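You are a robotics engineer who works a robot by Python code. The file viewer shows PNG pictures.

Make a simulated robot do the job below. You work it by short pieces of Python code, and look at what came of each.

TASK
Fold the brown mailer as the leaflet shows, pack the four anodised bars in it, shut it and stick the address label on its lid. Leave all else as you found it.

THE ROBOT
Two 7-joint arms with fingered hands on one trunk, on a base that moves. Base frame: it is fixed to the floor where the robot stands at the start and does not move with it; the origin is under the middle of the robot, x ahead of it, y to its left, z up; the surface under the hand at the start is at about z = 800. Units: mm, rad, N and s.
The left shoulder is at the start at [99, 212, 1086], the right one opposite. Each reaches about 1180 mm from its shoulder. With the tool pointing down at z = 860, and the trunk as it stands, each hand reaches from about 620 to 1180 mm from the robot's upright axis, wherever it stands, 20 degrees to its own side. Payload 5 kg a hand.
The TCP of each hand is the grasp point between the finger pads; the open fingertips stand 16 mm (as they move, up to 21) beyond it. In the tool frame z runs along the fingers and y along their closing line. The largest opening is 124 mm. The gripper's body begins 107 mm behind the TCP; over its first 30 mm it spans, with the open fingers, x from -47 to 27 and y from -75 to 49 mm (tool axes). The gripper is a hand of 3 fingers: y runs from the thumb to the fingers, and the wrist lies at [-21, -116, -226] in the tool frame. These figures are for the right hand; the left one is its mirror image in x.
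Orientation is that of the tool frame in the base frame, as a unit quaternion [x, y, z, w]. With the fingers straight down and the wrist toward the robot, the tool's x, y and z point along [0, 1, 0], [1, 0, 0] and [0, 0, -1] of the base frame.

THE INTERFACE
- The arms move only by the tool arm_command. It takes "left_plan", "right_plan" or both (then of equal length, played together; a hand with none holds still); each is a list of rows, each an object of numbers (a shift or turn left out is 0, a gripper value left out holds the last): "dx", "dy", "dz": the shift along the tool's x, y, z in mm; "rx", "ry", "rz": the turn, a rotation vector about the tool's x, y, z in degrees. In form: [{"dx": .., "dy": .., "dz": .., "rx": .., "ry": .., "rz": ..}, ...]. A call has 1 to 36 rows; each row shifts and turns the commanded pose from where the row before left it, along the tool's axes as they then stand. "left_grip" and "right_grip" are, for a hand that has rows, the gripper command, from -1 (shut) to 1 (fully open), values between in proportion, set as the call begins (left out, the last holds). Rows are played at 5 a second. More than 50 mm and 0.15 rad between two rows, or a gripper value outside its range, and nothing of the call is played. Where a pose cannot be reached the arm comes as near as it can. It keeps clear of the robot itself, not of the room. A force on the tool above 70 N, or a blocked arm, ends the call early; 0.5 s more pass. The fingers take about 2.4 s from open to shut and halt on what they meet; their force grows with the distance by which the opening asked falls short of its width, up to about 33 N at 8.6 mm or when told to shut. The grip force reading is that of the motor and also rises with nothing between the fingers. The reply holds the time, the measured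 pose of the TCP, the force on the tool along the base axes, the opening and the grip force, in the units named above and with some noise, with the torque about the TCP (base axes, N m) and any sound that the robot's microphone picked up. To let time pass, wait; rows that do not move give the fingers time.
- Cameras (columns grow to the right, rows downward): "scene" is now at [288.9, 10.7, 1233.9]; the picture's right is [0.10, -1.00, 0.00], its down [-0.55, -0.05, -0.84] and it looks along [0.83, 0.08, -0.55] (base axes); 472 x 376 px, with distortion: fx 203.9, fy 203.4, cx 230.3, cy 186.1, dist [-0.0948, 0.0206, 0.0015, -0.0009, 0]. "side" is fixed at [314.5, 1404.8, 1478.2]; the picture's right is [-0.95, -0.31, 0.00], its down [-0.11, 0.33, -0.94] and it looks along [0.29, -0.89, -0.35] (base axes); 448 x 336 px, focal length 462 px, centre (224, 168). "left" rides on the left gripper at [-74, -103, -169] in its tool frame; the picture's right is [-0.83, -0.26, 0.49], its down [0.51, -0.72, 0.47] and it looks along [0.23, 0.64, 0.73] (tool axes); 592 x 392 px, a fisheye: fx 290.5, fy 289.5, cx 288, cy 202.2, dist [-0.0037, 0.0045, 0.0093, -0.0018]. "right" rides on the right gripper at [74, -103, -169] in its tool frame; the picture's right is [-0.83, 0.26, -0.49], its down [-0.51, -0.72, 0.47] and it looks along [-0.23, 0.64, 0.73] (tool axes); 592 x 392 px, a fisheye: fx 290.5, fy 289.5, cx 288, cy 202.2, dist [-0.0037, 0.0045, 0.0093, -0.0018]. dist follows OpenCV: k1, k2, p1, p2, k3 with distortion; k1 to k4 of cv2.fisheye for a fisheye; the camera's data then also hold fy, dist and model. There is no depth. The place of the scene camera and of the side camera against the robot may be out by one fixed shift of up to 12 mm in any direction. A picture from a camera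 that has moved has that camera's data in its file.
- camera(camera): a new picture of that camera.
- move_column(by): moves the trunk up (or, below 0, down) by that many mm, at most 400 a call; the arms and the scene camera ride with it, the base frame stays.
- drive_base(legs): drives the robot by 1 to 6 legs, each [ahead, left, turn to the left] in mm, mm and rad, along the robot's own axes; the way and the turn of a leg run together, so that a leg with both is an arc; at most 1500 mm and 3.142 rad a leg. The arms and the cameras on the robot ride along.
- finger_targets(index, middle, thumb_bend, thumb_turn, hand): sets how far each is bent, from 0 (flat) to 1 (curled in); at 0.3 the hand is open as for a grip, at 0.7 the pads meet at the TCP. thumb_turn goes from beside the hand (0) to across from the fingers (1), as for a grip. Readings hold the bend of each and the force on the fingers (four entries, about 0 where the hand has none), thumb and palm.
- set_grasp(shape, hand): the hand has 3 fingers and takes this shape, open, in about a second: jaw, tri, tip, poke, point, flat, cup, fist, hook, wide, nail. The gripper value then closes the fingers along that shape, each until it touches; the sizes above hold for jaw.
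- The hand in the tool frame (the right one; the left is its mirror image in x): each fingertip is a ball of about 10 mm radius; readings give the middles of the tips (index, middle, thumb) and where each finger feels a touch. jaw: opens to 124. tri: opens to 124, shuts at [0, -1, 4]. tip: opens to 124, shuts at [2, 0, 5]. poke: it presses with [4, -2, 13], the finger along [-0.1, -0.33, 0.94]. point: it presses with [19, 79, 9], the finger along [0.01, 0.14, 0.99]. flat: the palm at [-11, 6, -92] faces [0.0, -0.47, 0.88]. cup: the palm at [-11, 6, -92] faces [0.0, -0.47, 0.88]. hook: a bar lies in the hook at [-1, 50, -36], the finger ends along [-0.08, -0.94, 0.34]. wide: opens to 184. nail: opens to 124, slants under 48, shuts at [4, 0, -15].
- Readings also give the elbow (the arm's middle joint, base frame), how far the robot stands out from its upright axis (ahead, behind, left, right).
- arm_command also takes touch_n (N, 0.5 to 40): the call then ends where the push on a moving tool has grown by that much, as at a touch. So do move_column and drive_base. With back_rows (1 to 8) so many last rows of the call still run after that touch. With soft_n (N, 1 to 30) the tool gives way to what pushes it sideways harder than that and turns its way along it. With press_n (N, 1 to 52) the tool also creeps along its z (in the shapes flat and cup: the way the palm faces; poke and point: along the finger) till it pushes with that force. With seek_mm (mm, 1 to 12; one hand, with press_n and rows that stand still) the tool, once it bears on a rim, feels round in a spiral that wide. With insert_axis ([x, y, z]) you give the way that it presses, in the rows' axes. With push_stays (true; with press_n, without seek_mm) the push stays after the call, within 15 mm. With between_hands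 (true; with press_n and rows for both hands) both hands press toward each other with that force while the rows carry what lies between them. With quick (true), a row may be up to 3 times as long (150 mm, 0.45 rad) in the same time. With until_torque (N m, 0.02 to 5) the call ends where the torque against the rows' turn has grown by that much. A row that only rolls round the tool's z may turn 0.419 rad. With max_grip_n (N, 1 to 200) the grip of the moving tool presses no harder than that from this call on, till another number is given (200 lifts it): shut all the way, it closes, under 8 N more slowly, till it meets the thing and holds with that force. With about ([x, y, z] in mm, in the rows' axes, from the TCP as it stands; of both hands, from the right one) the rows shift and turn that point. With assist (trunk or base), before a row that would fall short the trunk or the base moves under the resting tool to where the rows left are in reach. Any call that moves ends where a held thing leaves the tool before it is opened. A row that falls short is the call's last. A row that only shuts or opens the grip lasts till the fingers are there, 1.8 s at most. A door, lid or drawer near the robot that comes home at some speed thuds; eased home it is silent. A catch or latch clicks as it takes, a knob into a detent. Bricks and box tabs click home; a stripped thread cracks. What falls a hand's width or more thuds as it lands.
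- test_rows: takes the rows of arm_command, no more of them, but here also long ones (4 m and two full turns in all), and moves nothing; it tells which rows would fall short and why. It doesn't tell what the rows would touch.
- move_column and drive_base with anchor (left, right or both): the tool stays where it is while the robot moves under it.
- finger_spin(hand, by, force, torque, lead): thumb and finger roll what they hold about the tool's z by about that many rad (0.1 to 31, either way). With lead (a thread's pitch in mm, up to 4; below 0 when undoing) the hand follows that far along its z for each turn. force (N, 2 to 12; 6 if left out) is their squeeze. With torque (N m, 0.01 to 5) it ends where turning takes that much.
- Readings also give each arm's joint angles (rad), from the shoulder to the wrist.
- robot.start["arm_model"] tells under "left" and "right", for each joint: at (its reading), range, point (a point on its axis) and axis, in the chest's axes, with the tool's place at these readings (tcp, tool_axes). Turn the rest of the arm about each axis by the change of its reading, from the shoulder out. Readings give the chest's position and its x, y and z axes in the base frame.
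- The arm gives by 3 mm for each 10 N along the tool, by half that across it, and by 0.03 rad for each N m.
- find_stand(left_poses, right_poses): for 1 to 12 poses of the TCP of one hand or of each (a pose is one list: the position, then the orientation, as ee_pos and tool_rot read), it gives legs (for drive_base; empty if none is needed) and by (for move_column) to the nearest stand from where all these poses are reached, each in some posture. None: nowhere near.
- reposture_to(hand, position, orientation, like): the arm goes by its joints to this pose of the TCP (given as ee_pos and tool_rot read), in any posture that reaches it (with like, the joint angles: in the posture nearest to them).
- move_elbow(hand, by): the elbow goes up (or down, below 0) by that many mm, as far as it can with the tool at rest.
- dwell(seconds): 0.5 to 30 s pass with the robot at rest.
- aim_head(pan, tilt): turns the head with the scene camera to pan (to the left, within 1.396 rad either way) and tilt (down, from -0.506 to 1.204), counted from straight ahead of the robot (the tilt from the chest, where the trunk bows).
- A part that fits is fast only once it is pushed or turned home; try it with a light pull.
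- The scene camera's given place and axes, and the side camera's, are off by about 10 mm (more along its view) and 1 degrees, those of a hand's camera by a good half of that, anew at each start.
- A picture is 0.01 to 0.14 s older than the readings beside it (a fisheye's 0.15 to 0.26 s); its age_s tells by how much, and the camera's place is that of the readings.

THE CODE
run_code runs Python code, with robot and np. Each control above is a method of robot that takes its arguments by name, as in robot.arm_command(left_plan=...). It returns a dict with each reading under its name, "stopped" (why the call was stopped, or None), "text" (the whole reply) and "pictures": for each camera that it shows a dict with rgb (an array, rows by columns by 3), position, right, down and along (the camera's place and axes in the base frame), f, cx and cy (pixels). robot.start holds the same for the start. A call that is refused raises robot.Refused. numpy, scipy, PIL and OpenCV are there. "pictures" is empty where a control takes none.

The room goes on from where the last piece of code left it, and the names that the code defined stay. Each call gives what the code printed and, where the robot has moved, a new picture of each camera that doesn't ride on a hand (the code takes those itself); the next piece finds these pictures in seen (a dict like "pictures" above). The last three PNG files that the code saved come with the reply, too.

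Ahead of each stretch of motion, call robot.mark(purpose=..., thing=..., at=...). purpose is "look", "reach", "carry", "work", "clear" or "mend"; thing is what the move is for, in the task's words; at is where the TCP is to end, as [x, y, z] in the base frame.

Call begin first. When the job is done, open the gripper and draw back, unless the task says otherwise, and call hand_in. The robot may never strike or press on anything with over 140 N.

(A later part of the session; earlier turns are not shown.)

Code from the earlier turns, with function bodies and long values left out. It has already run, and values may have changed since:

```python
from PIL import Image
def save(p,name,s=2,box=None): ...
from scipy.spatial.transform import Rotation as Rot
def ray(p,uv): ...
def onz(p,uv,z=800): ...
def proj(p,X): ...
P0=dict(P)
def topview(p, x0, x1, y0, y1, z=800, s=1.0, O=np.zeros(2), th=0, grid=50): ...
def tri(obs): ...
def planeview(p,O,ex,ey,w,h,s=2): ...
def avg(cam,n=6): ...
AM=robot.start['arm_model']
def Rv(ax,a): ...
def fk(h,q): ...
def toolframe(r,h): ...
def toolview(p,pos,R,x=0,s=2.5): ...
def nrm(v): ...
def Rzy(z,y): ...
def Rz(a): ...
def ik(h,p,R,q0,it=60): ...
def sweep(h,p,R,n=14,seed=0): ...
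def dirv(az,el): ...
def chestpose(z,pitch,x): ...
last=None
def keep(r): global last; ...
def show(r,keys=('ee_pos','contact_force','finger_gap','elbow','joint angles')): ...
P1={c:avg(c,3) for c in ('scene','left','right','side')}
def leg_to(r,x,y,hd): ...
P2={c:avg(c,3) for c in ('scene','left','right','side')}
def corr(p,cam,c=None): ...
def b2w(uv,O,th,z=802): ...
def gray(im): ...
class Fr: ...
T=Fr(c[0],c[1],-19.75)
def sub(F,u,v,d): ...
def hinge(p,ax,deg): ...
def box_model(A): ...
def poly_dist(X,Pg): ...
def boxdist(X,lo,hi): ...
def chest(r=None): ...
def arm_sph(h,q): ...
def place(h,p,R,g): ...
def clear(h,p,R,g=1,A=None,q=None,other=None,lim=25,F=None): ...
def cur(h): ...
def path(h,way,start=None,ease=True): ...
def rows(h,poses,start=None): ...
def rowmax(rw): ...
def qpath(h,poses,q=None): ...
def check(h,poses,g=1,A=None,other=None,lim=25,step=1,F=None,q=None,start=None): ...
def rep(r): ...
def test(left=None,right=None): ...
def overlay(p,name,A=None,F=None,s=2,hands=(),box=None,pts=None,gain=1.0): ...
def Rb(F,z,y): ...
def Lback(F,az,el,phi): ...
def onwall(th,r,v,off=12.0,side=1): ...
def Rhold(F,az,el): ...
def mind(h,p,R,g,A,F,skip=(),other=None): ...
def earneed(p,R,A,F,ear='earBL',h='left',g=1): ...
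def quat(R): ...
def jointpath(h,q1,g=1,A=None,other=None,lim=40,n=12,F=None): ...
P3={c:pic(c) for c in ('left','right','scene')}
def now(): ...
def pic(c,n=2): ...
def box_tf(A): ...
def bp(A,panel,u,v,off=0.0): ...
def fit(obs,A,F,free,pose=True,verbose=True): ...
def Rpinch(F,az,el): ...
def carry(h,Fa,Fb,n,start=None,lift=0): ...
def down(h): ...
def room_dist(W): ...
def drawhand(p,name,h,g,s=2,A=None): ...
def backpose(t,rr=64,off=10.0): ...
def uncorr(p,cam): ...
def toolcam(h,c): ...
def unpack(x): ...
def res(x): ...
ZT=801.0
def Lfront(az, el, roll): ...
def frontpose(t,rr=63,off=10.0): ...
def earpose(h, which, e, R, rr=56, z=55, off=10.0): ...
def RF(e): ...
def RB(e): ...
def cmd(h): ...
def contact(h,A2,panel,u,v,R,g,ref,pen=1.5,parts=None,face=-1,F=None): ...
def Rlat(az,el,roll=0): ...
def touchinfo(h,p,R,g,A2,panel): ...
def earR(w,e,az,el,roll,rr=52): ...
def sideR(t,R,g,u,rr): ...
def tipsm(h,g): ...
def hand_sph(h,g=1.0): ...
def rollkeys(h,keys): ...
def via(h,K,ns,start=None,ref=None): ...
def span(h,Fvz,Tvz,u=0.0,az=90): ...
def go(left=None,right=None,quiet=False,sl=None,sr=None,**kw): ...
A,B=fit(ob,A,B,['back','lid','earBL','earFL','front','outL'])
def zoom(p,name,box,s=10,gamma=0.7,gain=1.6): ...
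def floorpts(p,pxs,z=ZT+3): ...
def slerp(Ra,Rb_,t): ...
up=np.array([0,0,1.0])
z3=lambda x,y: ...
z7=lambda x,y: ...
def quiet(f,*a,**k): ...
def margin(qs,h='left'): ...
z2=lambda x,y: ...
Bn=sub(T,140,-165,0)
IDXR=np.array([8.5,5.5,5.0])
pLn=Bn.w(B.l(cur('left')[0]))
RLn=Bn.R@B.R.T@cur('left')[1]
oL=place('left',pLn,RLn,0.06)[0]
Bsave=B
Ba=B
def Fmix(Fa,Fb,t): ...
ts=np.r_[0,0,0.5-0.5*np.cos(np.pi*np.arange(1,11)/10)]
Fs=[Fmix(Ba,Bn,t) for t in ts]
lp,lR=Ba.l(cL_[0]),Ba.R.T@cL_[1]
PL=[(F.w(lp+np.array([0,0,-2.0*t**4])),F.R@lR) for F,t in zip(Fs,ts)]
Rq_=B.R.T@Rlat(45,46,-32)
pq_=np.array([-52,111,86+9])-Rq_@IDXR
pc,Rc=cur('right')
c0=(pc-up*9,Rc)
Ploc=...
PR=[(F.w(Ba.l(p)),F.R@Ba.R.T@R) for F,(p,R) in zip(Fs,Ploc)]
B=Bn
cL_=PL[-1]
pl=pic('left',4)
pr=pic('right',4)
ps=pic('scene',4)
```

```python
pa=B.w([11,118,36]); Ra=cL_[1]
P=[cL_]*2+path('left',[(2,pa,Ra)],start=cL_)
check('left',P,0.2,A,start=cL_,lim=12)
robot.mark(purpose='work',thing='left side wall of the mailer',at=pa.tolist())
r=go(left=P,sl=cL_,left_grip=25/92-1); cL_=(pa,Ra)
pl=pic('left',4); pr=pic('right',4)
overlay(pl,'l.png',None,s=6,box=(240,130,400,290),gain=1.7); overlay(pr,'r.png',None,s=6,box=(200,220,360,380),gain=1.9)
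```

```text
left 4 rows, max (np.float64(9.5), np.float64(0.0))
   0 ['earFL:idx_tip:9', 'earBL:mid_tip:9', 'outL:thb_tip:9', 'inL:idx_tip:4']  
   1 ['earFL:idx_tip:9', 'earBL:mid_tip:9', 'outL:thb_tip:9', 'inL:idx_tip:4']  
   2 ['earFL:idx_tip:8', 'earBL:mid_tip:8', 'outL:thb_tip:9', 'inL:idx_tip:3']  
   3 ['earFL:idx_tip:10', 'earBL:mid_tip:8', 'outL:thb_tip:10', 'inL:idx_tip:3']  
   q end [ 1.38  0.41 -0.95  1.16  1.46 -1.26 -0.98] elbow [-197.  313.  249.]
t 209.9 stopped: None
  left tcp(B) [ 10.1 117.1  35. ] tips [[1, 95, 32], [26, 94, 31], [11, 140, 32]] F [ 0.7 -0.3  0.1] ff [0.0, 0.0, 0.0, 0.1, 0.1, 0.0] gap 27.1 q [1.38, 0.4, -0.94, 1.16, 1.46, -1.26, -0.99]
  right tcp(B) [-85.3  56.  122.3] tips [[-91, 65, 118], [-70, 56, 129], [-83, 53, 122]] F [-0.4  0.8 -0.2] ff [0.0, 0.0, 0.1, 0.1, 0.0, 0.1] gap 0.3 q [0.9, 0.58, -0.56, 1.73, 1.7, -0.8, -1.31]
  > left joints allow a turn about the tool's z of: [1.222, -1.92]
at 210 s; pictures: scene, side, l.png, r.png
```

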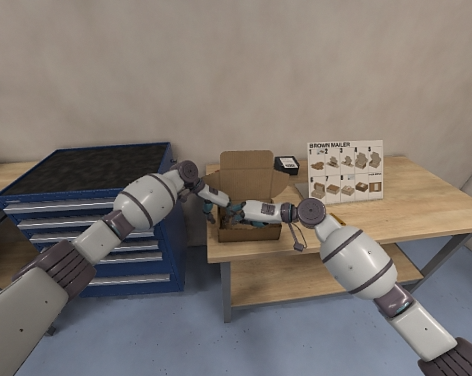

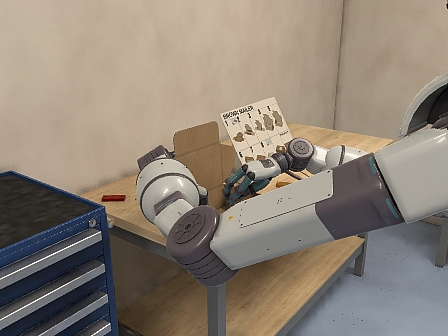

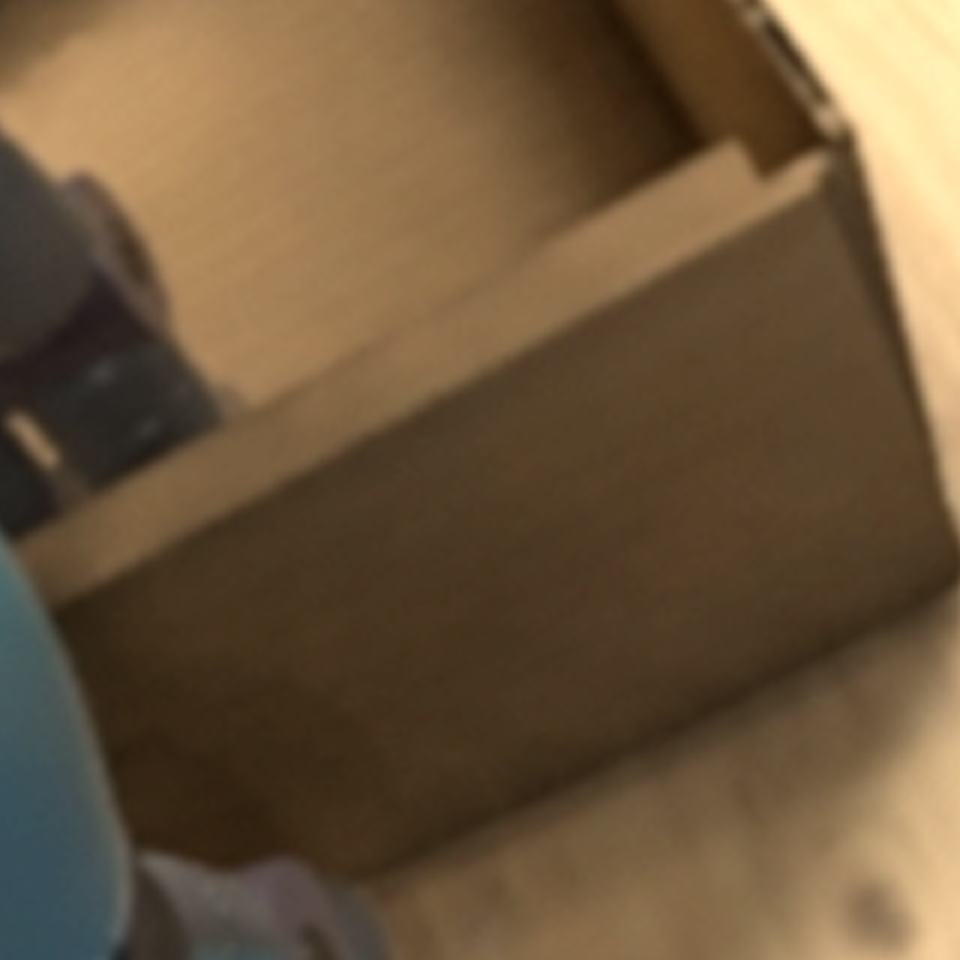

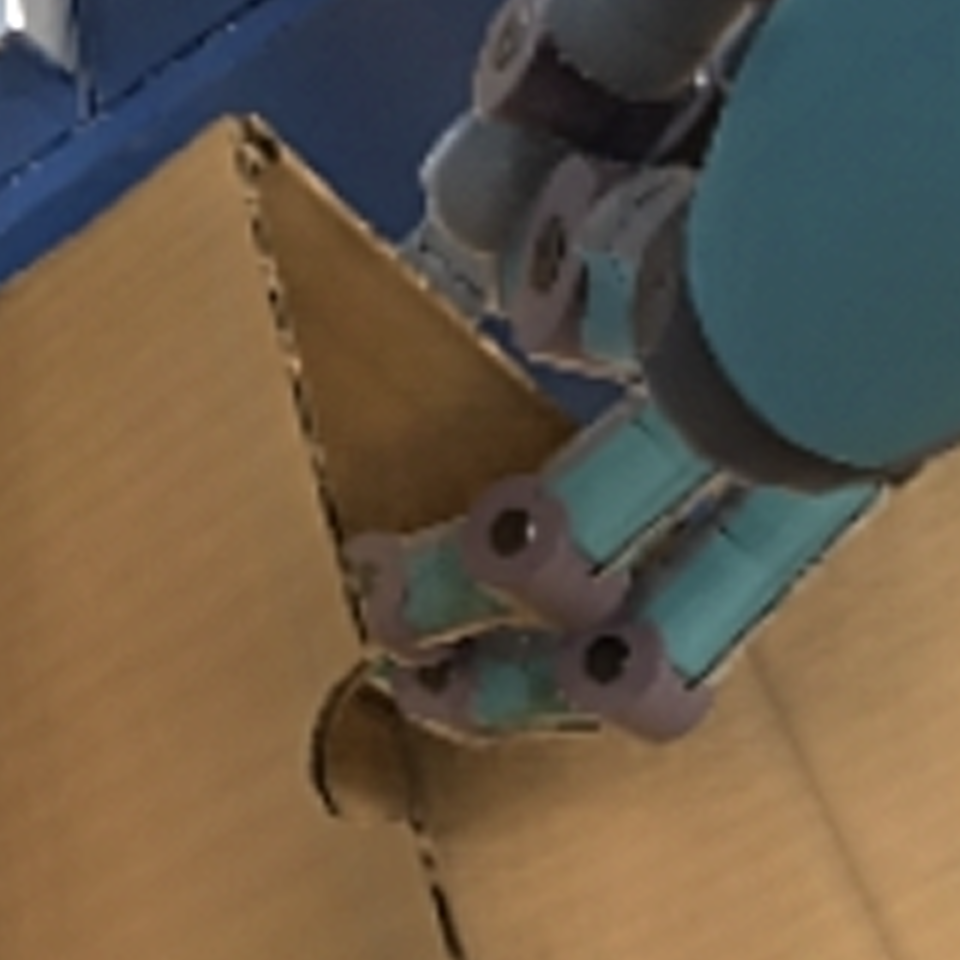

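```python
print(np.round(B.l(pr['position'])),np.round(B.l(pl['position'])))
z6=lambda x,y,o:(o[0]+x/6-.5,o[1]+y/6-.5)
for n,pts,z in [('inner',[(733,141),(400,325),(20,540)],84),('outer',[(825,195),(450,390),(70,605)],83),('foot',[(958,578),(650,750),(390,875)],0.5)]:
    print(n,np.round(B.l(onz(pl,np.array([z6(*x,(240,130)) for x in pts]),ZT+z)),1).tolist())
print(np.round(B.l(tri([(pl,z6(733,141,(240,130))),(pr,z6(262,168,(200,220)))])[0]),1),np.round(B.l(tri([(pl,z6(832,160,(240,130))),(pr,z6(255,116,(200,220)))])[0]),1))
oL=place('left',*cur('left'),0.2)[0]
Rq=Rlat(45,46,-32); pq=B.w([-52,114,84+9])-Rq@IDXR
P=path('right',[(5,pq+up*8,Rq)])
check('right',P,0,A,other=oL,lim=14)
```

```text
[-242.  -92.  159.] [-63. 221. 198.]
inner [[-75.4, 117.3, 84.0], [-41.4, 115.5, 84.0], [1.2, 113.6, 84.0]]
outer [[-79.3, 127.1, 83.0], [-42.9, 124.3, 83.0], [-2.0, 123.2, 83.0]]
foot [[-77.2, 123.4, 0.5], [-32.8, 123.1, 0.5], [5.4, 121.5, 0.5]]
[-75.2 113.9  80.9] [-79.8 122.6  83.3]
right 5 rows, max (np.float64(18.9), np.float64(0.002))
   3 ['earFL:thb_tip:11', 'outL:idx_tip:12', 'stripL:thb_tip:6', 'inL:thb_tip:6', 'other:mid:10']  
   4 ['earFL:thb_tip:5', 'outL:thb_tip:7', 'stripL:thb_tip:2', 'inL:thb_tip:2', 'other:mid:8']  
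   q end [ 0.96  0.47 -0.61  1.61  1.65 -0.78 -1.34] elbow [-402. -454.  127.]
at 210 s; pictures: none, as the robot has not moved
```

```python
pq=B.w([-53,116.5,84+9])-Rq@IDXR
P=path('right',[(5,pq+up*5,Rq)])
robot.mark(purpose='work',thing='top of the left side wall',at=pq.tolist())
r=go(right=P,quiet=True)
r=keep(robot.arm_command(right_plan=[{'dx':0}]*6,press_n=18,insert_axis=(Rq.T@-up).tolist())); rep(r)
pl=pic('left',4); pr=pic('right',4)
overlay(pl,'l.png',None,s=6,box=(240,130,400,290),gain=1.7); overlay(pr,'r.png',None,s=6,box=(200,220,360,380),gain=1.9)
```

```text
t 212.9 stopped: None
  left tcp(B) [  9.7 118.   33.6] tips [[1, 96, 30], [26, 95, 30], [10, 141, 31]] F [ 0.3 -0.1  0. ] ff [0.0, 0.1, 0.0, 0.1, 0.1, 0.0] gap 27.1 q [1.38, 0.4, -0.94, 1.16, 1.46, -1.26, -0.99]
  right tcp(B) [-50.6 107.   92.7] tips [[-54, 117, 89], [-34, 109, 100], [-49, 103, 89]] F [ 0.4 -2.3 18.9] ff [24.3, 0.1, 0.0, 0.0, 0.0, 0.1] gap 0.3 q [0.94, 0.45, -0.6, 1.59, 1.67, -0.79, -1.39]
  > left_mean force: [-0.16, -0.15, -0.04]
  > right_mean force: [-0.34, -0.67, 10.62]
  > right_touch: [[9.0, 2.3, 9.0], -, -]
  > right joints allow a turn about the tool's z of: [3.491, -4.363]
  > heard: click, click
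at 215 s; pictures: scene, side, l.png, r.png
```

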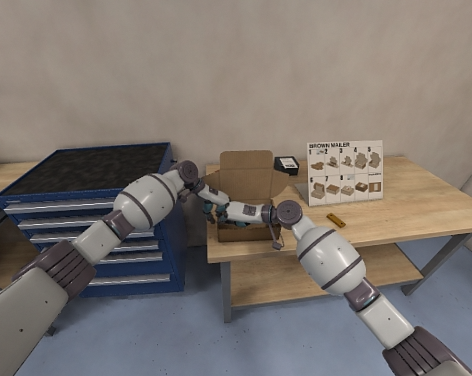

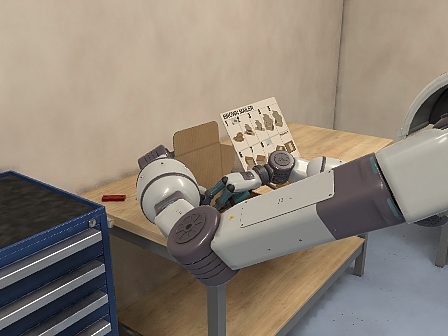

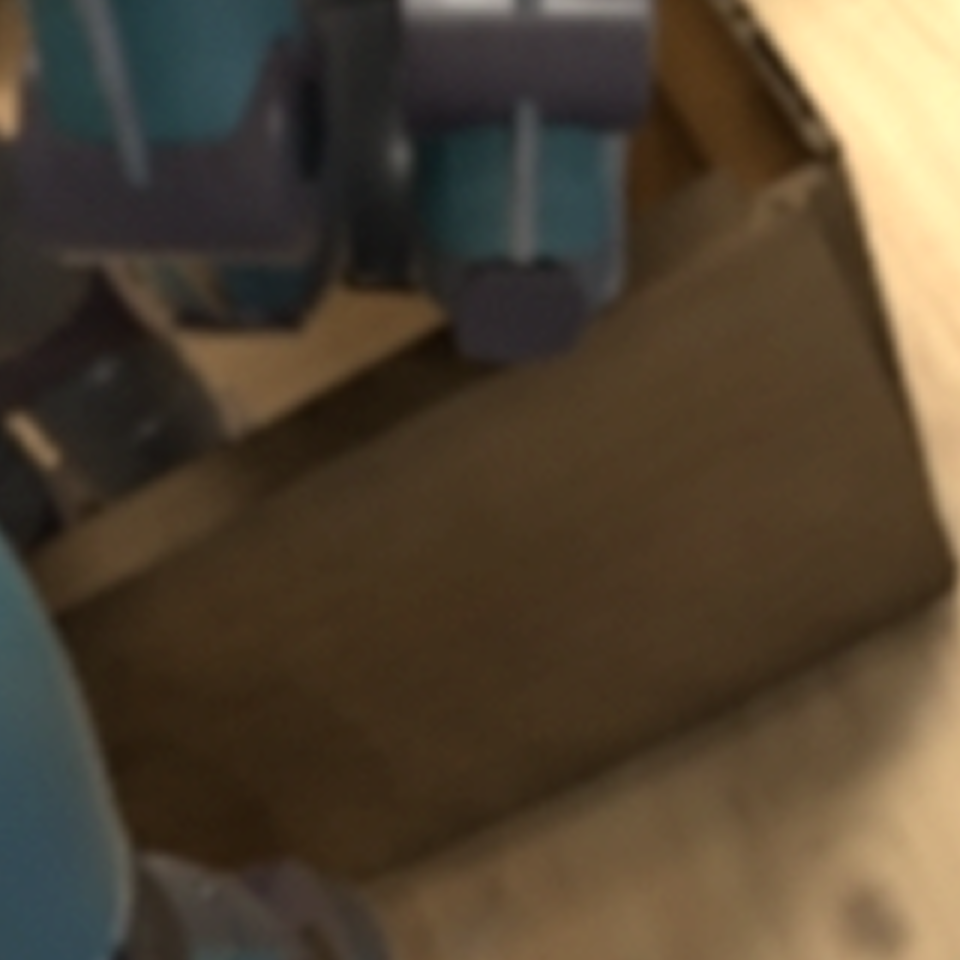

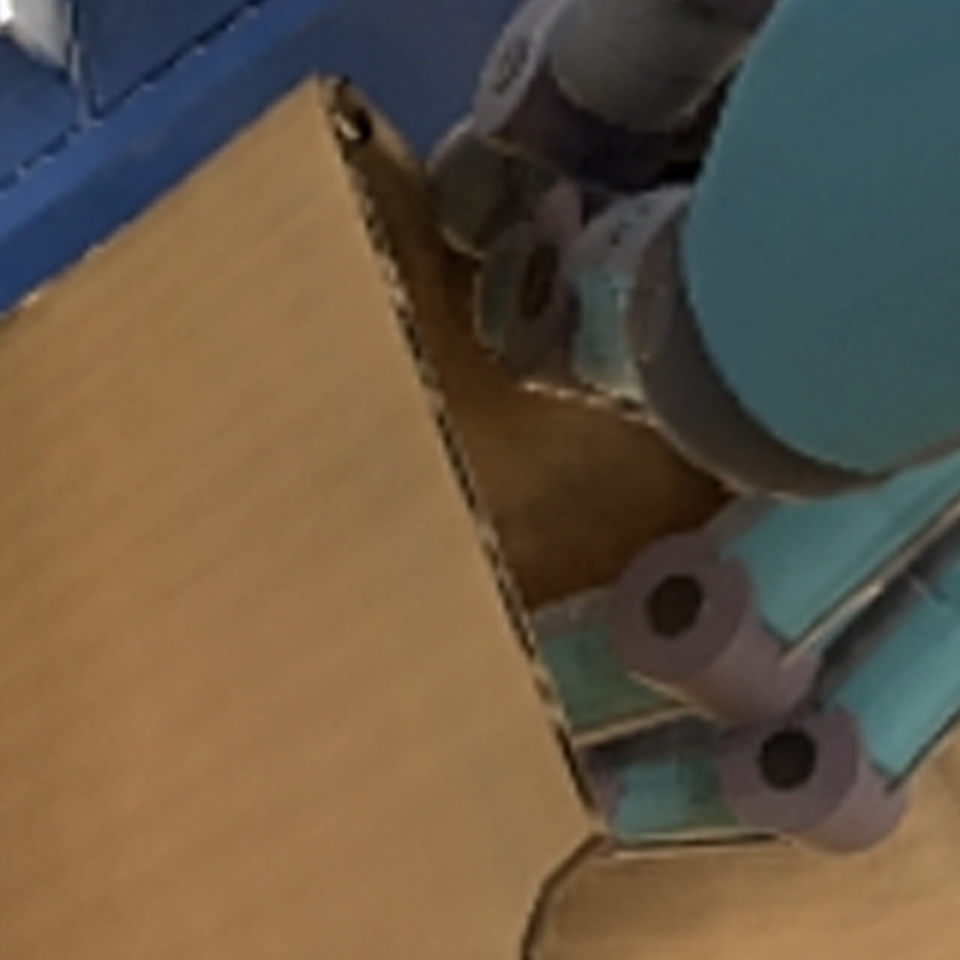

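```python
ps=pic('scene',8)
th=np.radians(T.deg); O2=T.o[:2]
def tv(p,a0,a1,b0,b1,z=12,s=3,grid=20): return topview(p,a0,a1,b0,b1,z=ZT+z,s=s,O=O2,th=th,grid=grid)
ims=[tv(corr(P0['right'],'right'),70,200,-640,-500),tv(corr(P1['right'],'right'),70,200,-640,-500),tv(ps,70,200,-640,-500)]
Image.fromarray(np.hstack(ims)).save('a.png')
ims=[tv(corr(P1['right'],'right'),500,640,-150,-20),tv(P3['left'],500,640,-150,-20),tv(P3['right'],500,640,-150,-20)]
ims2=[tv(corr(P1['right'],'right'),560,700,-425,-295),tv(P3['left'],560,700,-425,-295),tv(corr(P1['left'],'left'),560,700,-425,-295)]
Image.fromarray(np.vstack([np.hstack(ims),np.hstack(ims2)])).save('b.png')
ims=[tv(P3['left'],440,720,-860,-380,s=1.3,grid=50),tv(corr(P1['left'],'left'),440,720,-860,-380,s=1.3,grid=50)]
ims2=[tv(corr(P1['right'],'right'),440,720,-860,-380,s=1.3,grid=50),tv(corr(P2['left'],'left'),440,720,-860,-380,s=1.3,grid=50)]
Image.fromarray(np.vstack([np.hstack(ims),np.hstack(ims2)])).save('c.png')
```

```text
at 218 s; pictures: a.png, b.png, c.png
```

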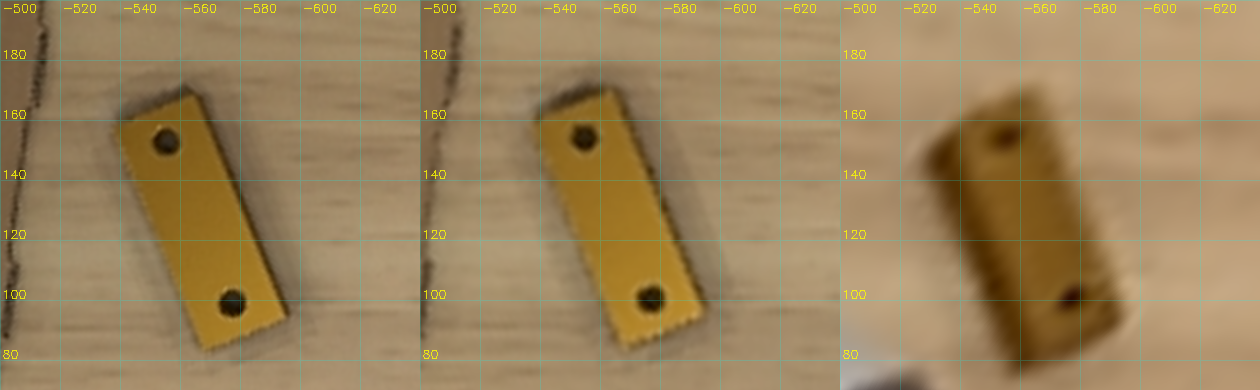

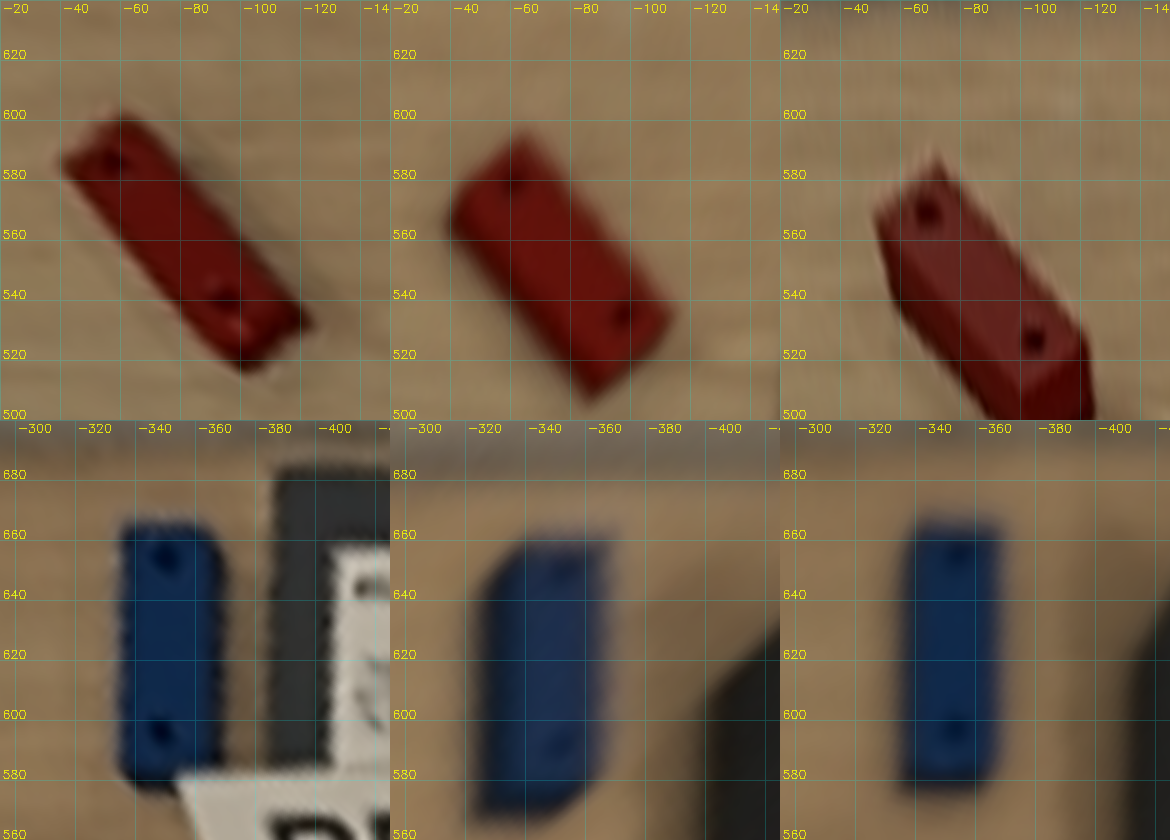

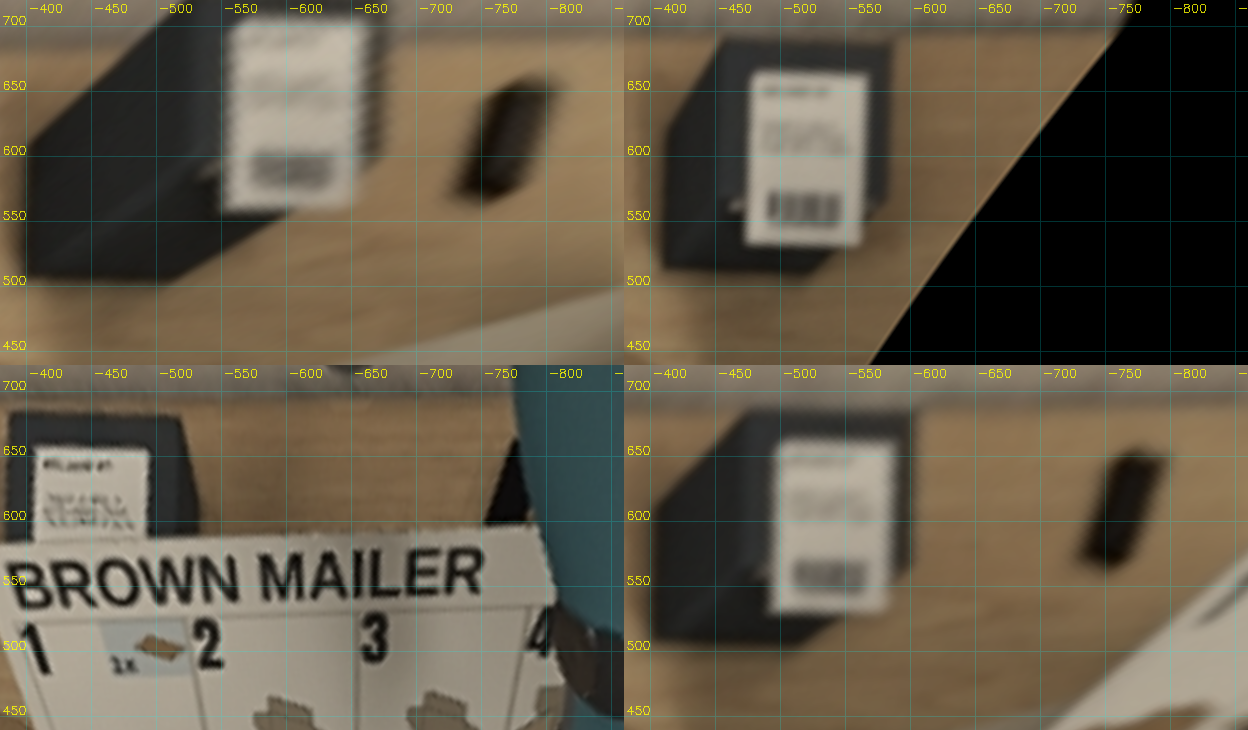

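```python
def base_of(r=None):
    x,y,h=(r or last)['robot x, y, heading']; return Fr(x,y,np.degrees(h))
F0=base_of(); cp0,cR0=chest(); CHL=(F0.R.T@(cp0-np.r_[F0.x,F0.y,0]),F0.R.T@cR0)
print('base in T',np.round(T.l(F0.o)[:2]),F0.deg-T.deg,CHL[0])
class at_stand:
    def __init__(s,a,b,deg,dz=0): s.F=sub(T,a,b,deg); s.dz=dz
    def __enter__(s):
        global last; s.old=last; F=s.F
        last={**last,'chest position':(np.r_[F.x,F.y,s.dz]+F.R@CHL[0]).tolist(),'chest axes':(F.R@CHL[1]).T.tolist()}; return F
    def __exit__(s,*a):
        global last; last=s.old
def Rtop(az,F=None): return (F or T).R@Rzy([0,0,-1],dirv(az,0))
BARS={'gold':(127,-566,22),'red':(561,-78,40),'blue':(625,-350,0),'black':(611,-766,-14)}
ZG=12
qR0=np.array([1.28,0.59,-0.92,1.39,1.55,-1.34,-1.1]); qL0=np.array([1.22,0.66,-0.9,1.54,1.48,-1.24,-0.89])
def solve(h,p,R,q0,n=6):
    cp,cR=chest(); p0,R0,_,_=fk(h,q0); p0=cp+cR@p0; R0=cR@R0; q=q0
    for t in np.linspace(0,1,n+1)[1:]:
        q,e=ik(h,cR.T@(p0+(p-p0)*t-cp),cR.T@slerp(R0,R,t),q,30)
    Lr=np.array(AM[h]['range']); return q,e,np.minimum(q-Lr[:,0],Lr[:,1]-q).min()
def rate(h,p,R,q0,g=0.4,A_=None):
    q,e,m=solve(h,p,R,q0); o=[x for x in clear(h,p,R,g,A_,q,None,45) if 'arm' in x or 'wrist' in x or 'cam' in x]
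    return f"{'FAR%.0f'%e if e>1.5 else 'm%.2f'%m} el{q[3]:.1f} {' '.join(o)}"
print('gold',[rate('right',T.w([127,-566,ZG]),Rtop(az),qR0) for az in (112,-68)])
for st in [(-400,-330,0),(-350,-400,0),(-330,-500,10),(-330,-300,-10),(-300,-450,0),(-300,-600,15)]:
    with at_stand(*st):
        print(st)
        print('   black',[rate('right',T.w([611,-766,ZG]),Rtop(az),qR0) for az in (76,-14)],'blue',rate('right',T.w([625,-350,ZG]),Rtop(90),qR0,A_=A),'| blueL',rate('left',T.w([625,-350,ZG]),Rtop(-90),qL0,A_=A))
        print('   red',rate('left',T.w([561,-78,ZG]),Rtop(-50),qL0,A_=A),'| boxR',[rate('right',B.w([-10,-25,ZG+3]),Rtop(az,B),qR0) for az in (90,0)],'boxL',[rate('left',B.w([-10,30,ZG+3]),Rtop(az,B),qL0) for az in (-90,0)])
```

```text
base in T [-680.  -20.] -5.345551426730058 [  41.85005586    2.59476866 1290.9       ]
gold ['FAR42 el0.0 ', 'm0.46 el1.3 ']
(-400, -330, 0)
   black ['FAR104 el0.3 leaflet:arm:-53', 'm0.60 el0.6 leaflet:arm:-63'] blue FAR93 el0.3 leaflet:arm:-77 wall:wrist:11 | blueL FAR90 el0.4 wall:wrist:11 lid:arm:2 tuck:arm:-48
   red m0.67 el0.7 dustL:arm:5 | boxR ['m0.62 el1.9 ', 'm0.21 el2.1 '] boxL ['m0.50 el2.0 ', 'm0.18 el2.3 ']
(-350, -400, 0)
   black ['FAR42 el0.3 leaflet:arm:-60', 'm0.97 el1.0 leaflet:arm:-55'] blue FAR57 el0.0 leaflet:arm:-54 wall:wrist:11 | blueL FAR46 el0.0 wall:wrist:11 tuck:arm:-21
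   red m0.89 el0.9 dustL:arm:1 | boxR ['m0.59 el1.9 ', 'm0.13 el2.0 '] boxL ['m0.44 el2.1 ', 'm0.10 el2.4 ']
(-330, -500, 10)
   black ['m0.63 el0.7 leaflet:arm:-68', 'm0.85 el1.3 leaflet:arm:-69'] blue FAR23 el0.0 leaflet:arm:-31 wall:wrist:11 | blueL FAR61 el0.1 wall:wrist:11 lid:arm:44 tuck:arm:-17
   red m0.58 el0.6 lid:arm:-0 tuck:arm:-3 dustL:arm:-13 | boxR ['m0.63 el1.9 ', 'm0.07 el1.9 '] boxL ['m0.57 el1.9 ', 'm0.19 el2.3 ']
(-330, -300, -10)
   black ['FAR83 el0.3 leaflet:arm:-55', 'm0.79 el0.8 leaflet:arm:-60'] blue FAR63 el0.0 leaflet:arm:-50 wall:wrist:11 | blueL m0.20 el0.2 wall:wrist:11 lid:arm:41 tuck:arm:-32
   red m1.01 el1.3 cart:arm:33 | boxR ['m0.52 el2.0 ', 'm0.19 el2.1 '] boxL ['m0.26 el2.3 ', 'FAR8 el2.5 ']
(-300, -450, 0)
   black ['m0.49 el0.5 leaflet:arm:-70', 'm0.87 el1.3 leaflet:arm:-66'] blue FAR20 el0.0 leaflet:arm:-30 wall:wrist:11 | blueL m0.32 el0.4 wall:wrist:11 lid:arm:27 tuck:arm:-40
   red m0.92 el1.1 dustL:arm:2 | boxR ['m0.57 el1.9 ', 'm0.08 el2.0 bench:arm:-9'] boxL ['m0.38 el2.1 ', 'm0.04 el2.5 ']
(-300, -600, 15)
   black ['m0.80 el1.0 leaflet:arm:-25', 'm0.72 el1.5 leaflet:arm:-71'] blue FAR3 el0.2 leaflet:arm:-28 wall:wrist:11 | blueL FAR59 el0.1 wall:wrist:11 tuck:arm:-2
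   red FAR4 el0.2 lid:arm:1 tuck:arm:-40 dustL:arm:6 | boxR ['m0.55 el1.8 ', 'm0.06 el1.7 '] boxL ['m0.69 el1.8 ', 'm0.29 el2.2 ']
at 218 s; pictures: none, as the robot has not moved
```

```python
import time as _t
def swivel(h,p,R,q,step=0.12,n=16):
    cp,cR=chest(); pl_,Rl=cR.T@(p-cp),cR.T@R; Lr=np.array(AM[h]['range']); out=[q]
    for sg in (1,-1):
        q1=q.copy(); prev=None
        for i in range(n):
            pc,Rc_,pts,axs=fk(h,q1); J=np.vstack([np.cross(axs,pc-pts).T,200*axs.T]); nv=np.linalg.svd(J)[2][-1]
            nv=nv*np.sign(nv[2]*sg if prev is None else nv@prev); prev=nv
            q2,e=ik(h,pl_,Rl,q1+nv*step*2,8)
            if e>1 or np.minimum(q2-Lr[:,0],Lr[:,1]-q2).min()<0.12: break
            q1=q2; out.append(q1)
    return out
PG=box_model(A)
def armclear(h,q,A_=True):
    a=arm_sph(h,q); D=room_dist(a[:,:3])
    if A_:
        X=B.l(a[:,:3]); D.update({k:poly_dist(X,PG[k]) for k in ('lid','tuck','dustL','dustR')})
    k=min(D,key=lambda k:(D[k]-a[:,3]).min()); return (D[k]-a[:,3]).min(),k,a[7,:3]
def best(h,p,R,q0):
    q,e,m=solve(h,p,R,q0)
    if e>1.5: return (-999,f'FAR{e:.0f}',None)
    c0=armclear(h,q); c=[(armclear(h,x),x) for x in swivel(h,p,R,q)]; b=max(c,key=lambda x:x[0][0])
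    return (b[0][0],f"nat {c0[0]:.0f}{c0[1]} best {b[0][0]:.0f}{b[0][1]} dz{b[0][2][2]-c0[2][2]:.0f} el{q[3]:.1f}",b[1])
t0=_t.time()
for st in [(-290,-200,0,0),(-290,-350,0,0),(-290,-500,0,0),(-290,-650,0,0),(-290,-500,15,0),(-290,-650,15,0),(-290,-800,15,0),(-290,-350,15,0),(-290,-350,-15,0)]:
    with at_stand(*st):
        print(st)
        print('   blackR76',best('right',T.w([611,-766,ZG]),Rtop(76),qR0)[1],'| blackL',best('left',T.w([611,-766,ZG]),Rtop(-104),qL0)[1],'| blueR90',best('right',T.w([625,-350,ZG]),Rtop(90),qR0)[1],'| blueR55',best('right',T.w([625,-350,ZG]),Rtop(55),qR0)[1])
        print('   blueL-90',best('left',T.w([625,-350,ZG]),Rtop(-90),qL0)[1],'| blueL-55',best('left',T.w([625,-350,ZG]),Rtop(-55),qL0)[1],'| red',best('left',T.w([561,-78,ZG]),Rtop(-50),qL0)[1])
print(_t.time()-t0)
```

```text
(-290, -200, 0, 0)
   blackR76 FAR64 | blackL FAR348 | blueR90 nat -57leaflet best 33leaflet dz51 el0.5 | blueR55 nat -71leaflet best 8leaflet dz206 el1.0
   blueL-90 FAR23 | blueL-55 nat -11tuck best 71tuck dz172 el0.8 | red nat -5cart best 117cart dz282 el1.3
(-290, -350, 0, 0)
   blackR76 FAR4 | blackL FAR160 | blueR90 nat -50leaflet best 8leaflet dz64 el0.4 | blueR55 nat -57leaflet best 16leaflet dz209 el1.0
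   blueL-90 nat -53tuck best 3tuck dz65 el0.4 | blueL-55 nat -35dustL best 95tuck dz223 el1.0 | red nat 35dustL best 126cart dz251 el1.2
(-290, -500, 0, 0)
   blackR76 nat -65leaflet best -14leaflet dz123 el0.7 | blackL FAR75 | blueR90 FAR23 | blueR55 nat -55leaflet best 11leaflet dz172 el0.8
   blueL-90 nat -45tuck best 26tuck dz54 el0.5 | blueL-55 nat -40tuck best 82tuck dz207 el1.0 | red nat -10dustL best 74tuck dz196 el1.1
(-290, -650, 0, 0)
   blackR76 nat -30leaflet best 16leaflet dz164 el0.8 | blackL FAR27 | blueR90 FAR78 | blueR55 FAR17
   blueL-90 FAR8 | blueL-55 nat -26tuck best 50tuck dz163 el0.9 | red nat -41tuck best 1tuck dz65 el0.6
(-290, -500, 15, 0)
   blackR76 nat -52leaflet best 9leaflet dz166 el1.0 | blackL FAR231 | blueR90 nat -47leaflet best 39leaflet dz123 el0.7 | blueR55 nat -45leaflet best 43leaflet dz248 el1.1
   blueL-90 FAR41 | blueL-55 nat -23tuck best 37tuck dz122 el0.6 | red nat -18dustL best 47tuck dz148 el0.8
(-290, -650, 15, 0)
   blackR76 nat -6leaflet best 43leaflet dz210 el1.1 | blackL FAR100 | blueR90 FAR18 | blueR55 nat -49leaflet best 24leaflet dz174 el0.8
   blueL-90 FAR57 | blueL-55 nat -29tuck best 76tuck dz52 el0.4 | red FAR22
(-290, -800, 15, 0)
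   blackR76 nat 28leaflet best 60leaflet dz218 el1.1 | blackL FAR55 | blueR90 FAR98 | blueR55 FAR46
   blueL-90 FAR90 | blueL-55 FAR32 | red FAR98
(-290, -350, 15, 0)
   blackR76 nat -70leaflet best -9leaflet dz46 el0.7 | blackL FAR182 | blueR90 nat -39leaflet best 45leaflet dz168 el0.9 | blueR55 nat -61leaflet best 38leaflet dz254 el1.2
   blueL-90 FAR48 | blueL-55 nat -36tuck best 37tuck dz107 el0.6 | red nat 14dustL best 101tuck dz214 el1.0
(-290, -350, -15, 0)
   blackR76 FAR51 | blackL FAR87 | blueR90 FAR49 | blueR55 nat -79leaflet best -18leaflet dz110 el0.6
   blueL-90 nat -67tuck best 56wall dz170 el0.9 | blueL-55 nat -32dustL best 119wall dz257 el1.2 | red nat 41cart best 120cart dz212 el1.4
8.432190179824829
at 218 s; pictures: none, as the robot has not moved
```

```python
t0=_t.time()
for st in [(-330,-900,15,0),(-330,-900,25,0),(-360,-850,25,0),(-330,-800,25,0),(-330,-1000,20,0),(-380,-950,25,0),(-330,-850,35,0)]:
    with at_stand(*st):
        print(st,'blackR76',best('right',T.w([611,-766,ZG]),Rtop(76),qR0)[1],'| up',best('right',T.w([611,-790,140]),Rtop(76),qR0)[1])
for st in [(-290,-100,0,0),(-290,-150,10,0),(-290,-250,10,0),(-290,-200,20,0),(-290,-300,20,0),(-320,-250,15,0),(-290,-250,10,80),(-290,-250,15,-80),(-340,-250,15,-80)]:
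    with at_stand(*st):
        print(st,'blueR90',best('right',T.w([625,-350,ZG]),Rtop(90),qR0)[1],'| blueR72',best('right',T.w([625,-350,ZG]),Rtop(72),qR0)[1],'| red',best('left',T.w([561,-78,ZG]),Rtop(-50),qL0)[1],'|',rate('right',B.w([-10,-25,ZG+3]),Rtop(90,B),qR0),rate('left',B.w([-10,30,ZG+3]),Rtop(-90,B),qL0))
print(_t.time()-t0)
```

```text
(-330, -900, 15, 0) blackR76 nat 16leaflet best 44leaflet dz147 el0.8 | up nat 66leaflet best 99wall dz101 el1.0
(-330, -900, 25, 0) blackR76 nat 36leaflet best 61leaflet dz195 el1.0 | up nat 77leaflet best 97leaflet dz55 el1.1
(-360, -850, 25, 0) blackR76 nat 11leaflet best 42leaflet dz158 el0.9 | up nat 59leaflet best 100wall dz124 el1.0
(-330, -800, 25, 0) blackR76 nat 21leaflet best 54leaflet dz200 el1.1 | up nat 63leaflet best 99wall dz107 el1.2
(-330, -1000, 20, 0) blackR76 nat 30leaflet best 50leaflet dz130 el0.7 | up nat 80leaflet best 97wall dz48 el0.9
(-380, -950, 25, 0) blackR76 nat 1leaflet best 24leaflet dz98 el0.5 | up nat 64leaflet best 100wall dz104 el0.8
(-330, -850, 35, 0) blackR76 nat 42leaflet best 67leaflet dz197 el1.2 | up nat 82leaflet best 97wall dz53 el1.3
(-290, -100, 0, 0) blueR90 nat -8leaflet best 21leaflet dz-0 el0.2 | blueR72 nat -60leaflet best -8tuck dz82 el0.7 | red nat -16cart best 114cart dz296 el1.3 | m0.24 el2.3  m0.28 el2.2 
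(-290, -150, 10, 0) blueR90 nat -55leaflet best 17leaflet dz124 el0.7 | blueR72 nat -51leaflet best 10leaflet dz173 el1.0 | red nat -5cart best 121cart dz280 el1.2 | m0.17 el2.3  m0.34 el2.2 
(-290, -250, 10, 0) blueR90 nat -45leaflet best 24leaflet dz136 el0.8 | blueR72 nat -63leaflet best 18leaflet dz185 el1.0 | red nat 19cart best 121cart dz259 el1.2 | m0.22 el2.3  m0.32 el2.2 
(-290, -200, 20, 0) blueR90 nat -44leaflet best 38leaflet dz166 el1.0 | blueR72 nat -60leaflet best 30leaflet dz198 el1.1 | red nat 30cart best 114cart dz220 el1.0 | m0.11 el2.4  m0.41 el2.1 
(-290, -300, 20, 0) blueR90 nat -38leaflet best 47leaflet dz177 el1.0 | blueR72 nat -50leaflet best 39leaflet dz213 el1.2 | red nat 19dustL best 104tuck dz191 el0.9 | m0.18 el2.3  m0.41 el2.1 
(-320, -250, 15, 0) blueR90 nat -51leaflet best 21tuck dz72 el0.7 | blueR72 nat -58leaflet best 13leaflet dz170 el0.9 | red nat 29dustL best 111tuck dz201 el0.9 | m0.24 el2.3  m0.43 el2.1 
(-290, -250, 10, 80) blueR90 nat -39leaflet best 47leaflet dz62 el0.6 | blueR72 nat -53leaflet best 39tuck dz92 el0.9 | red nat 43dustL best 123cart dz208 el1.0 | m0.34 el2.2  m0.43 el2.1 
(-290, -250, 15, -80) blueR90 nat -50leaflet best 27leaflet dz188 el1.0 | blueR72 nat -40leaflet best 17leaflet dz227 el1.2 | red nat 1cart best 116cart dz276 el1.2 | m0.08 el2.4  m0.27 el2.2 
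(-340, -250, 15, -80) blueR90 nat -40leaflet best -1tuck dz75 el0.7 | blueR72 nat -56leaflet best -2dustR dz-73 el0.9 | red nat 26dustL best 99dustL dz207 el0.9 | m0.19 el2.3  m0.40 el2.1 
9.0167818069458
at 218 s; pictures: none, as the robot has not moved
```

```python
t0=_t.time()
for st in [(-330,-200,-10,0),(-330,-300,-10,0),(-330,-400,-10,0),(-360,-300,-10,0),(-360,-300,-20,0),(-330,-200,-20,0),(-330,-300,0,0),(-330,-300,-10,80),(-300,-300,-5,80),(-390,-300,-15,0)]:
    with at_stand(*st):
        print(st,'blueL-68',best('left',T.w([632,-350,ZG]),Rtop(-68),qL0)[1],'| -55',best('left',T.w([627,-350,ZG]),Rtop(-55),qL0)[1],'| red',best('left',T.w([561,-78,ZG]),Rtop(-50),qL0)[1],'|',rate('right',B.w([-10,-25,ZG+3]),Rtop(90,B),qR0),rate('left',B.w([-10,30,ZG+3]),Rtop(-90,B),qL0))
print(_t.time()-t0)
```

```text
(-330, -200, -10, 0) blueL-68 nat -41tuck best 22tuck dz96 el0.5 | -55 nat -15tuck best 66tuck dz165 el0.8 | red nat 7cart best 116cart dz261 el1.3 | m0.44 el2.1  m0.24 el2.3 
(-330, -300, -10, 0) blueL-68 nat -38tuck best 40tuck dz139 el0.7 | -55 nat -25lid best 88tuck dz206 el0.9 | red nat 33cart best 122cart dz239 el1.3 | m0.52 el2.0  m0.26 el2.3 
(-330, -400, -10, 0) blueL-68 nat -31tuck best 57tuck dz102 el0.8 | -55 nat -46tuck best 78tuck dz199 el1.0 | red nat 24dustL best 104tuck dz215 el1.2 | m0.55 el1.9  m0.33 el2.2 
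(-360, -300, -10, 0) blueL-68 nat -38tuck best 7tuck dz61 el0.4 | -55 nat -48tuck best 55tuck dz150 el0.7 | red nat 39dustL best 121tuck dz227 el1.1 | m0.59 el1.9  m0.32 el2.2 
(-360, -300, -20, 0) blueL-68 nat -38tuck best 44tuck dz143 el0.8 | -55 nat -22tuck best 90tuck dz205 el0.9 | red nat 42cart best 122cart dz208 el1.3 | m0.57 el1.8  m0.26 el2.3 
(-330, -200, -20, 0) blueL-68 nat -18tuck best 80tuck dz174 el0.8 | -55 nat -20dustL best 112tuck dz222 el1.0 | red nat 12cart best 114cart dz242 el1.4 | m0.53 el2.0  m0.17 el2.3 
(-330, -300, 0, 0) blueL-68 nat -40tuck best -4tuck dz3 el0.2 | -55 nat -51tuck best 49tuck dz136 el0.6 | red nat 35dustL best 122tuck dz239 el1.1 | m0.43 el2.1  m0.33 el2.2 
(-330, -300, -10, 80) blueL-68 nat -30tuck best 42tuck dz69 el0.5 | -55 nat -45tuck best 88tuck dz148 el0.7 | red nat 49dustL best 130cart dz211 el1.1 | m0.63 el1.9  m0.38 el2.1 
(-300, -300, -5, 80) blueL-68 nat -26tuck best 62tuck dz106 el0.6 | -55 nat -38tuck best 97tuck dz165 el0.8 | red nat 51dustL best 128cart dz225 el1.2 | m0.52 el2.0  m0.35 el2.2 
(-390, -300, -15, 0) blueL-68 FAR2 | -55 nat -47tuck best 37tuck dz116 el0.6 | red nat 35dustL best 112tuck dz210 el1.1 | m0.62 el1.8  m0.36 el2.2 
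7.845959424972534
at 218 s; pictures: none, as the robot has not moved
```

```python
S2=(-330,-850,30); S1=(-320,-300,-16)
with at_stand(*S1):
    print('gold',[best('right',T.w([127,-566,ZG]),Rtop(az),qR0)[1] for az in (112,97)],[rate('right',T.w([127,-566,ZG]),Rtop(az),qR0) for az in (112,97)])
    print('blue',best('left',T.w([632,-350,ZG]),Rtop(-68),qL0)[1],'red',best('left',T.w([561,-78,ZG]),Rtop(-50),qL0)[1])
with at_stand(*S2): print(best('right',T.w([611,-766,ZG]),Rtop(76),qR0)[1])
pc,Rc=cur('right'); c0=(pc-up*8,Rc)
Rs=Rlat(80,70,-12); print(np.round(B.R.T@Rs@np.array([IDXR,[-15,5.5,5],[-3,-2.6,4]]).T,1).T)
ps_=B.w([-12,-111.5,84+9])-Rs@IDXR
PR=path('right',[(2,pc+up*14,Rc),(5,B.w([-35,-10,128]),slerp(Rc,Rs,0.55)),(5,ps_+up*10,Rs)],start=c0)
pl0,Rl0=cL_
PL=path('left',[(4,pl0,Rl0),(5,pl0+B.R@np.array([-8,2,95]),Rl0),(3,pl0+B.R@np.array([-25,10,150]),Rl0)],start=cL_)
check('right',PR,0,A,other=[place('left',*x,0.2)[0] for x in PL],start=c0,lim=12)
check('left',PL,0.2,A,start=cL_,lim=8)
```

```text
gold ['nat 136leaflet best 140leaflet dz270 el1.9', 'nat 147bench best 164leaflet dz226 el2.0'] ['m0.53 el1.9 ', 'm0.53 el2.0 ']
blue nat -37tuck best 81tuck dz191 el0.9 red nat 32cart best 119cart dz225 el1.4
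nat 36leaflet best 63leaflet dz202 el1.1
[[-8.4  6.7 -3.5]
 [15.   7.2 -1.8]
 [ 3.3 -1.  -4.4]]
right 12 rows, max (np.float64(31.3), np.float64(0.08))
   0 ['front:thb:9', 'earFL:thb_tip:-1', 'outL:idx_tip:-1', 'stripL:thb_tip:-6', 'inL:thb_tip:-6']  
   1 ['earFL:thb_tip:5', 'outL:thb_tip:7', 'stripL:thb_tip:2', 'inL:thb_tip:2', 'other:mid:12']  
   2 ['stripL:thb_tip:12', 'inL:thb_tip:12', 'other:mid:8']  
   3 ['other:mid_tip:2']  
   4 ['other:mid_tip:8']  
   10 ['outR:thb_tip:4', 'stripR:thb_tip:3', 'inR:thb_tip:3']  
   11 ['outR:thb_tip:1', 'stripR:thb_tip:1', 'inR:thb_tip:5']  
   q end [ 1.37  0.52 -0.71  0.97  1.83 -1.52 -1.51] elbow [-293. -483.  264.]
left 12 rows, max (np.float64(25.2), np.float64(0.0))
   0 ['inL:idx_tip:3']  
   1 ['inL:idx_tip:3']  
   2 ['inL:idx_tip:3']  
   3 ['inL:idx_tip:3']  
   4 ['inL:idx_tip:3']  
   5 ['earBL:mid_tip:8', 'inL:idx_tip:3']  
   6 ['earBL:mid_tip:7', 'stripL:idx_tip:4', 'inL:idx_tip:2']  
   q end [ 1.49  0.49 -0.9   1.37  1.51 -1.41 -0.78] elbow [-186.  349.  300.]
at 218 s; pictures: none, as the robot has not moved
```

```python
Rs=Rlat(80,76,-10)
ps_=B.w([-14,-111.5,84+9])-Rs@IDXR
PR=path('right',[(2,pc+B.R@np.array([-4,-4,14]),Rc),(5,B.w([-72,-10,128]),slerp(Rc,Rs,0.5)),(5,ps_+up*10,Rs)],start=c0)
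PL=path('left',[(4,pl0,Rl0),(5,pl0+B.R@np.array([-8,0,95]),Rl0),(3,pl0+B.R@np.array([-25,0,175]),Rl0)],start=cL_)
qR1=check('right',PR,0,A,other=[place('left',*x,0.2)[0] for x in PL],start=c0,lim=12)
qL1=check('left',PL,0.2,A,start=cL_,lim=2)
F0=base_of()
def inbase(F,x,y,z,az,el=90): 
    zz=dirv(az,-el); return F.w([x,y,z]),F.R@Rzy(zz,dirv(az,0)+[0,0,0.01])
for h,q1,pose in [('left',qL1,(760,230,365,-55,90)),('left',qL1,(740,200,365,-55,80)),('right',qR1,(620,-230,345,46,90)),('right',qR1,(660,-220,345,46,85))]:
    p_,R_=inbase(F0,*pose); q,e,m=solve(h,p_,R_,q1); print(h,pose,np.round(q,2),round(e,1),round(m,2),'elbow',np.round(F0.l(arm_sph(h,q)[7,:3])))
    worst=[]
    for Sa,Sb in (((-680,-20,-5.3),S2),(S2,S1)):
        w=(999,)
        for t in np.linspace(0,1,9):
            st=tuple(np.array(Sa)+(np.array(Sb)-np.array(Sa))*t)
            with at_stand(*st) as F:
                o=clear(h,*inbase(F,*pose),0.4,A,q,None,200)
                for x in o:
                    d=float(x.split(':')[-1])
                    if d<w[0]: w=(d,x,round(t,2))
        worst.append(w)
    print('   ',worst)
```

```text
right 12 rows, max (np.float64(33.6), np.float64(0.081))
   0 ['front:thb:8', 'earFL:thb_tip:-0', 'outL:idx_tip:-1', 'stripL:thb_tip:-5', 'inL:thb_tip:-5']  
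   1 ['earFL:thb_tip:8', 'outL:thb_tip:10', 'stripL:thb_tip:4', 'inL:thb_tip:4']  
   10 ['outR:thb_tip:4', 'stripR:thb_tip:4', 'inR:thb_tip:4']  
   11 ['outR:thb_tip:2', 'stripR:thb_tip:2', 'inR:thb_tip:7']  
   q end [ 1.39  0.53 -0.75  1.03  1.76 -1.5  -1.41] elbow [-294. -489.  270.]
left 12 rows, max (np.float64(34.4), np.float64(0.0))
   q end [ 1.52  0.47 -0.9   1.37  1.51 -1.43 -0.76] elbow [-178.  342.  311.]
left (760, 230, 365, -55, 90) [ 1.58  0.83 -0.75  1.67  1.5  -1.48 -0.25] 0.0 0.53 elbow [387. 549. 374.]
    [(40.0, 'tuck:mid_tip:40', np.float64(0.62)), (35.0, 'tuck:thb_tip:35', np.float64(0.12))]
left (740, 200, 365, -55, 80) [ 1.46  0.87 -0.67  1.81  1.51 -1.31 -0.21] 0.0 0.7 elbow [359. 565. 347.]
    [(46.0, 'tuck:mid_tip:46', np.float64(0.75)), (37.0, 'tuck:thb_tip:37', np.float64(0.12))]
right (620, -230, 345, 46, 90) [ 1.41  1.07 -0.67  2.11  1.47 -1.4   0.1 ] 0.1 0.4 elbow [ 285. -618.  372.]
    [(72.0, 'leaflet:mid_tip:72', np.float64(1.0)), (65.0, 'leaflet:mid_tip:65', np.float64(0.25))]
right (660, -220, 345, 46, 85) [ 1.39  1.03 -0.67  2.05  1.44 -1.31  0.05] 0.1 0.47 elbow [ 298. -608.  360.]
    [(65.0, 'leaflet:mid_tip:65', np.float64(1.0)), (61.0, 'leaflet:thb_tip:61', np.float64(0.25))]
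at 218 s; pictures: none, as the robot has not moved
```

```python
robot.mark(purpose='mend',thing='top of the right side wall',at=ps_.tolist())
r=go(left=PL,right=PR,sl=cL_,sr=c0)
pl=pic('left',4); pr=pic('right',4)
pc,Rc=cur('right'); ti=np.array(last['right_fingertips'])@Rc.T+pc
overlay(pl,'l.png',None,s=2,gain=1.4); overlay(pr,'r.png',A,s=4,box=(150,130,400,360),gain=1.5,pts=np.array([ti[0],ti[0]-up*19]))
```

```text
t 221.4 stopped: None
  left tcp(B) [-15.2 119.9 210.3] tips [[-24, 98, 207], [1, 97, 206], [-15, 143, 207]] F [ 0.8 -0.4 -0.1] ff [0.0, 0.0, 0.1, 0.1, 0.0, 0.0] gap 27.1 q [1.51, 0.48, -0.89, 1.39, 1.51, -1.43, -0.75]
  right tcp(B) [  -6.1 -117.5  107.8] tips [[-15, -111, 104], [9, -111, 106], [-3, -120, 105]] F [-0.   0.4 -0.1] ff [0.0, 0.1, 0.1, 0.0, 0.0, 0.1] gap 0.3 q [1.39, 0.53, -0.74, 1.04, 1.74, -1.51, -1.4]
  > left joints allow a turn about the tool's z of: [2.269, -3.665]
  > right joints allow a turn about the tool's z of: [4.189, -1.571]
at 221 s; pictures: scene, side, l.png, r.png
```

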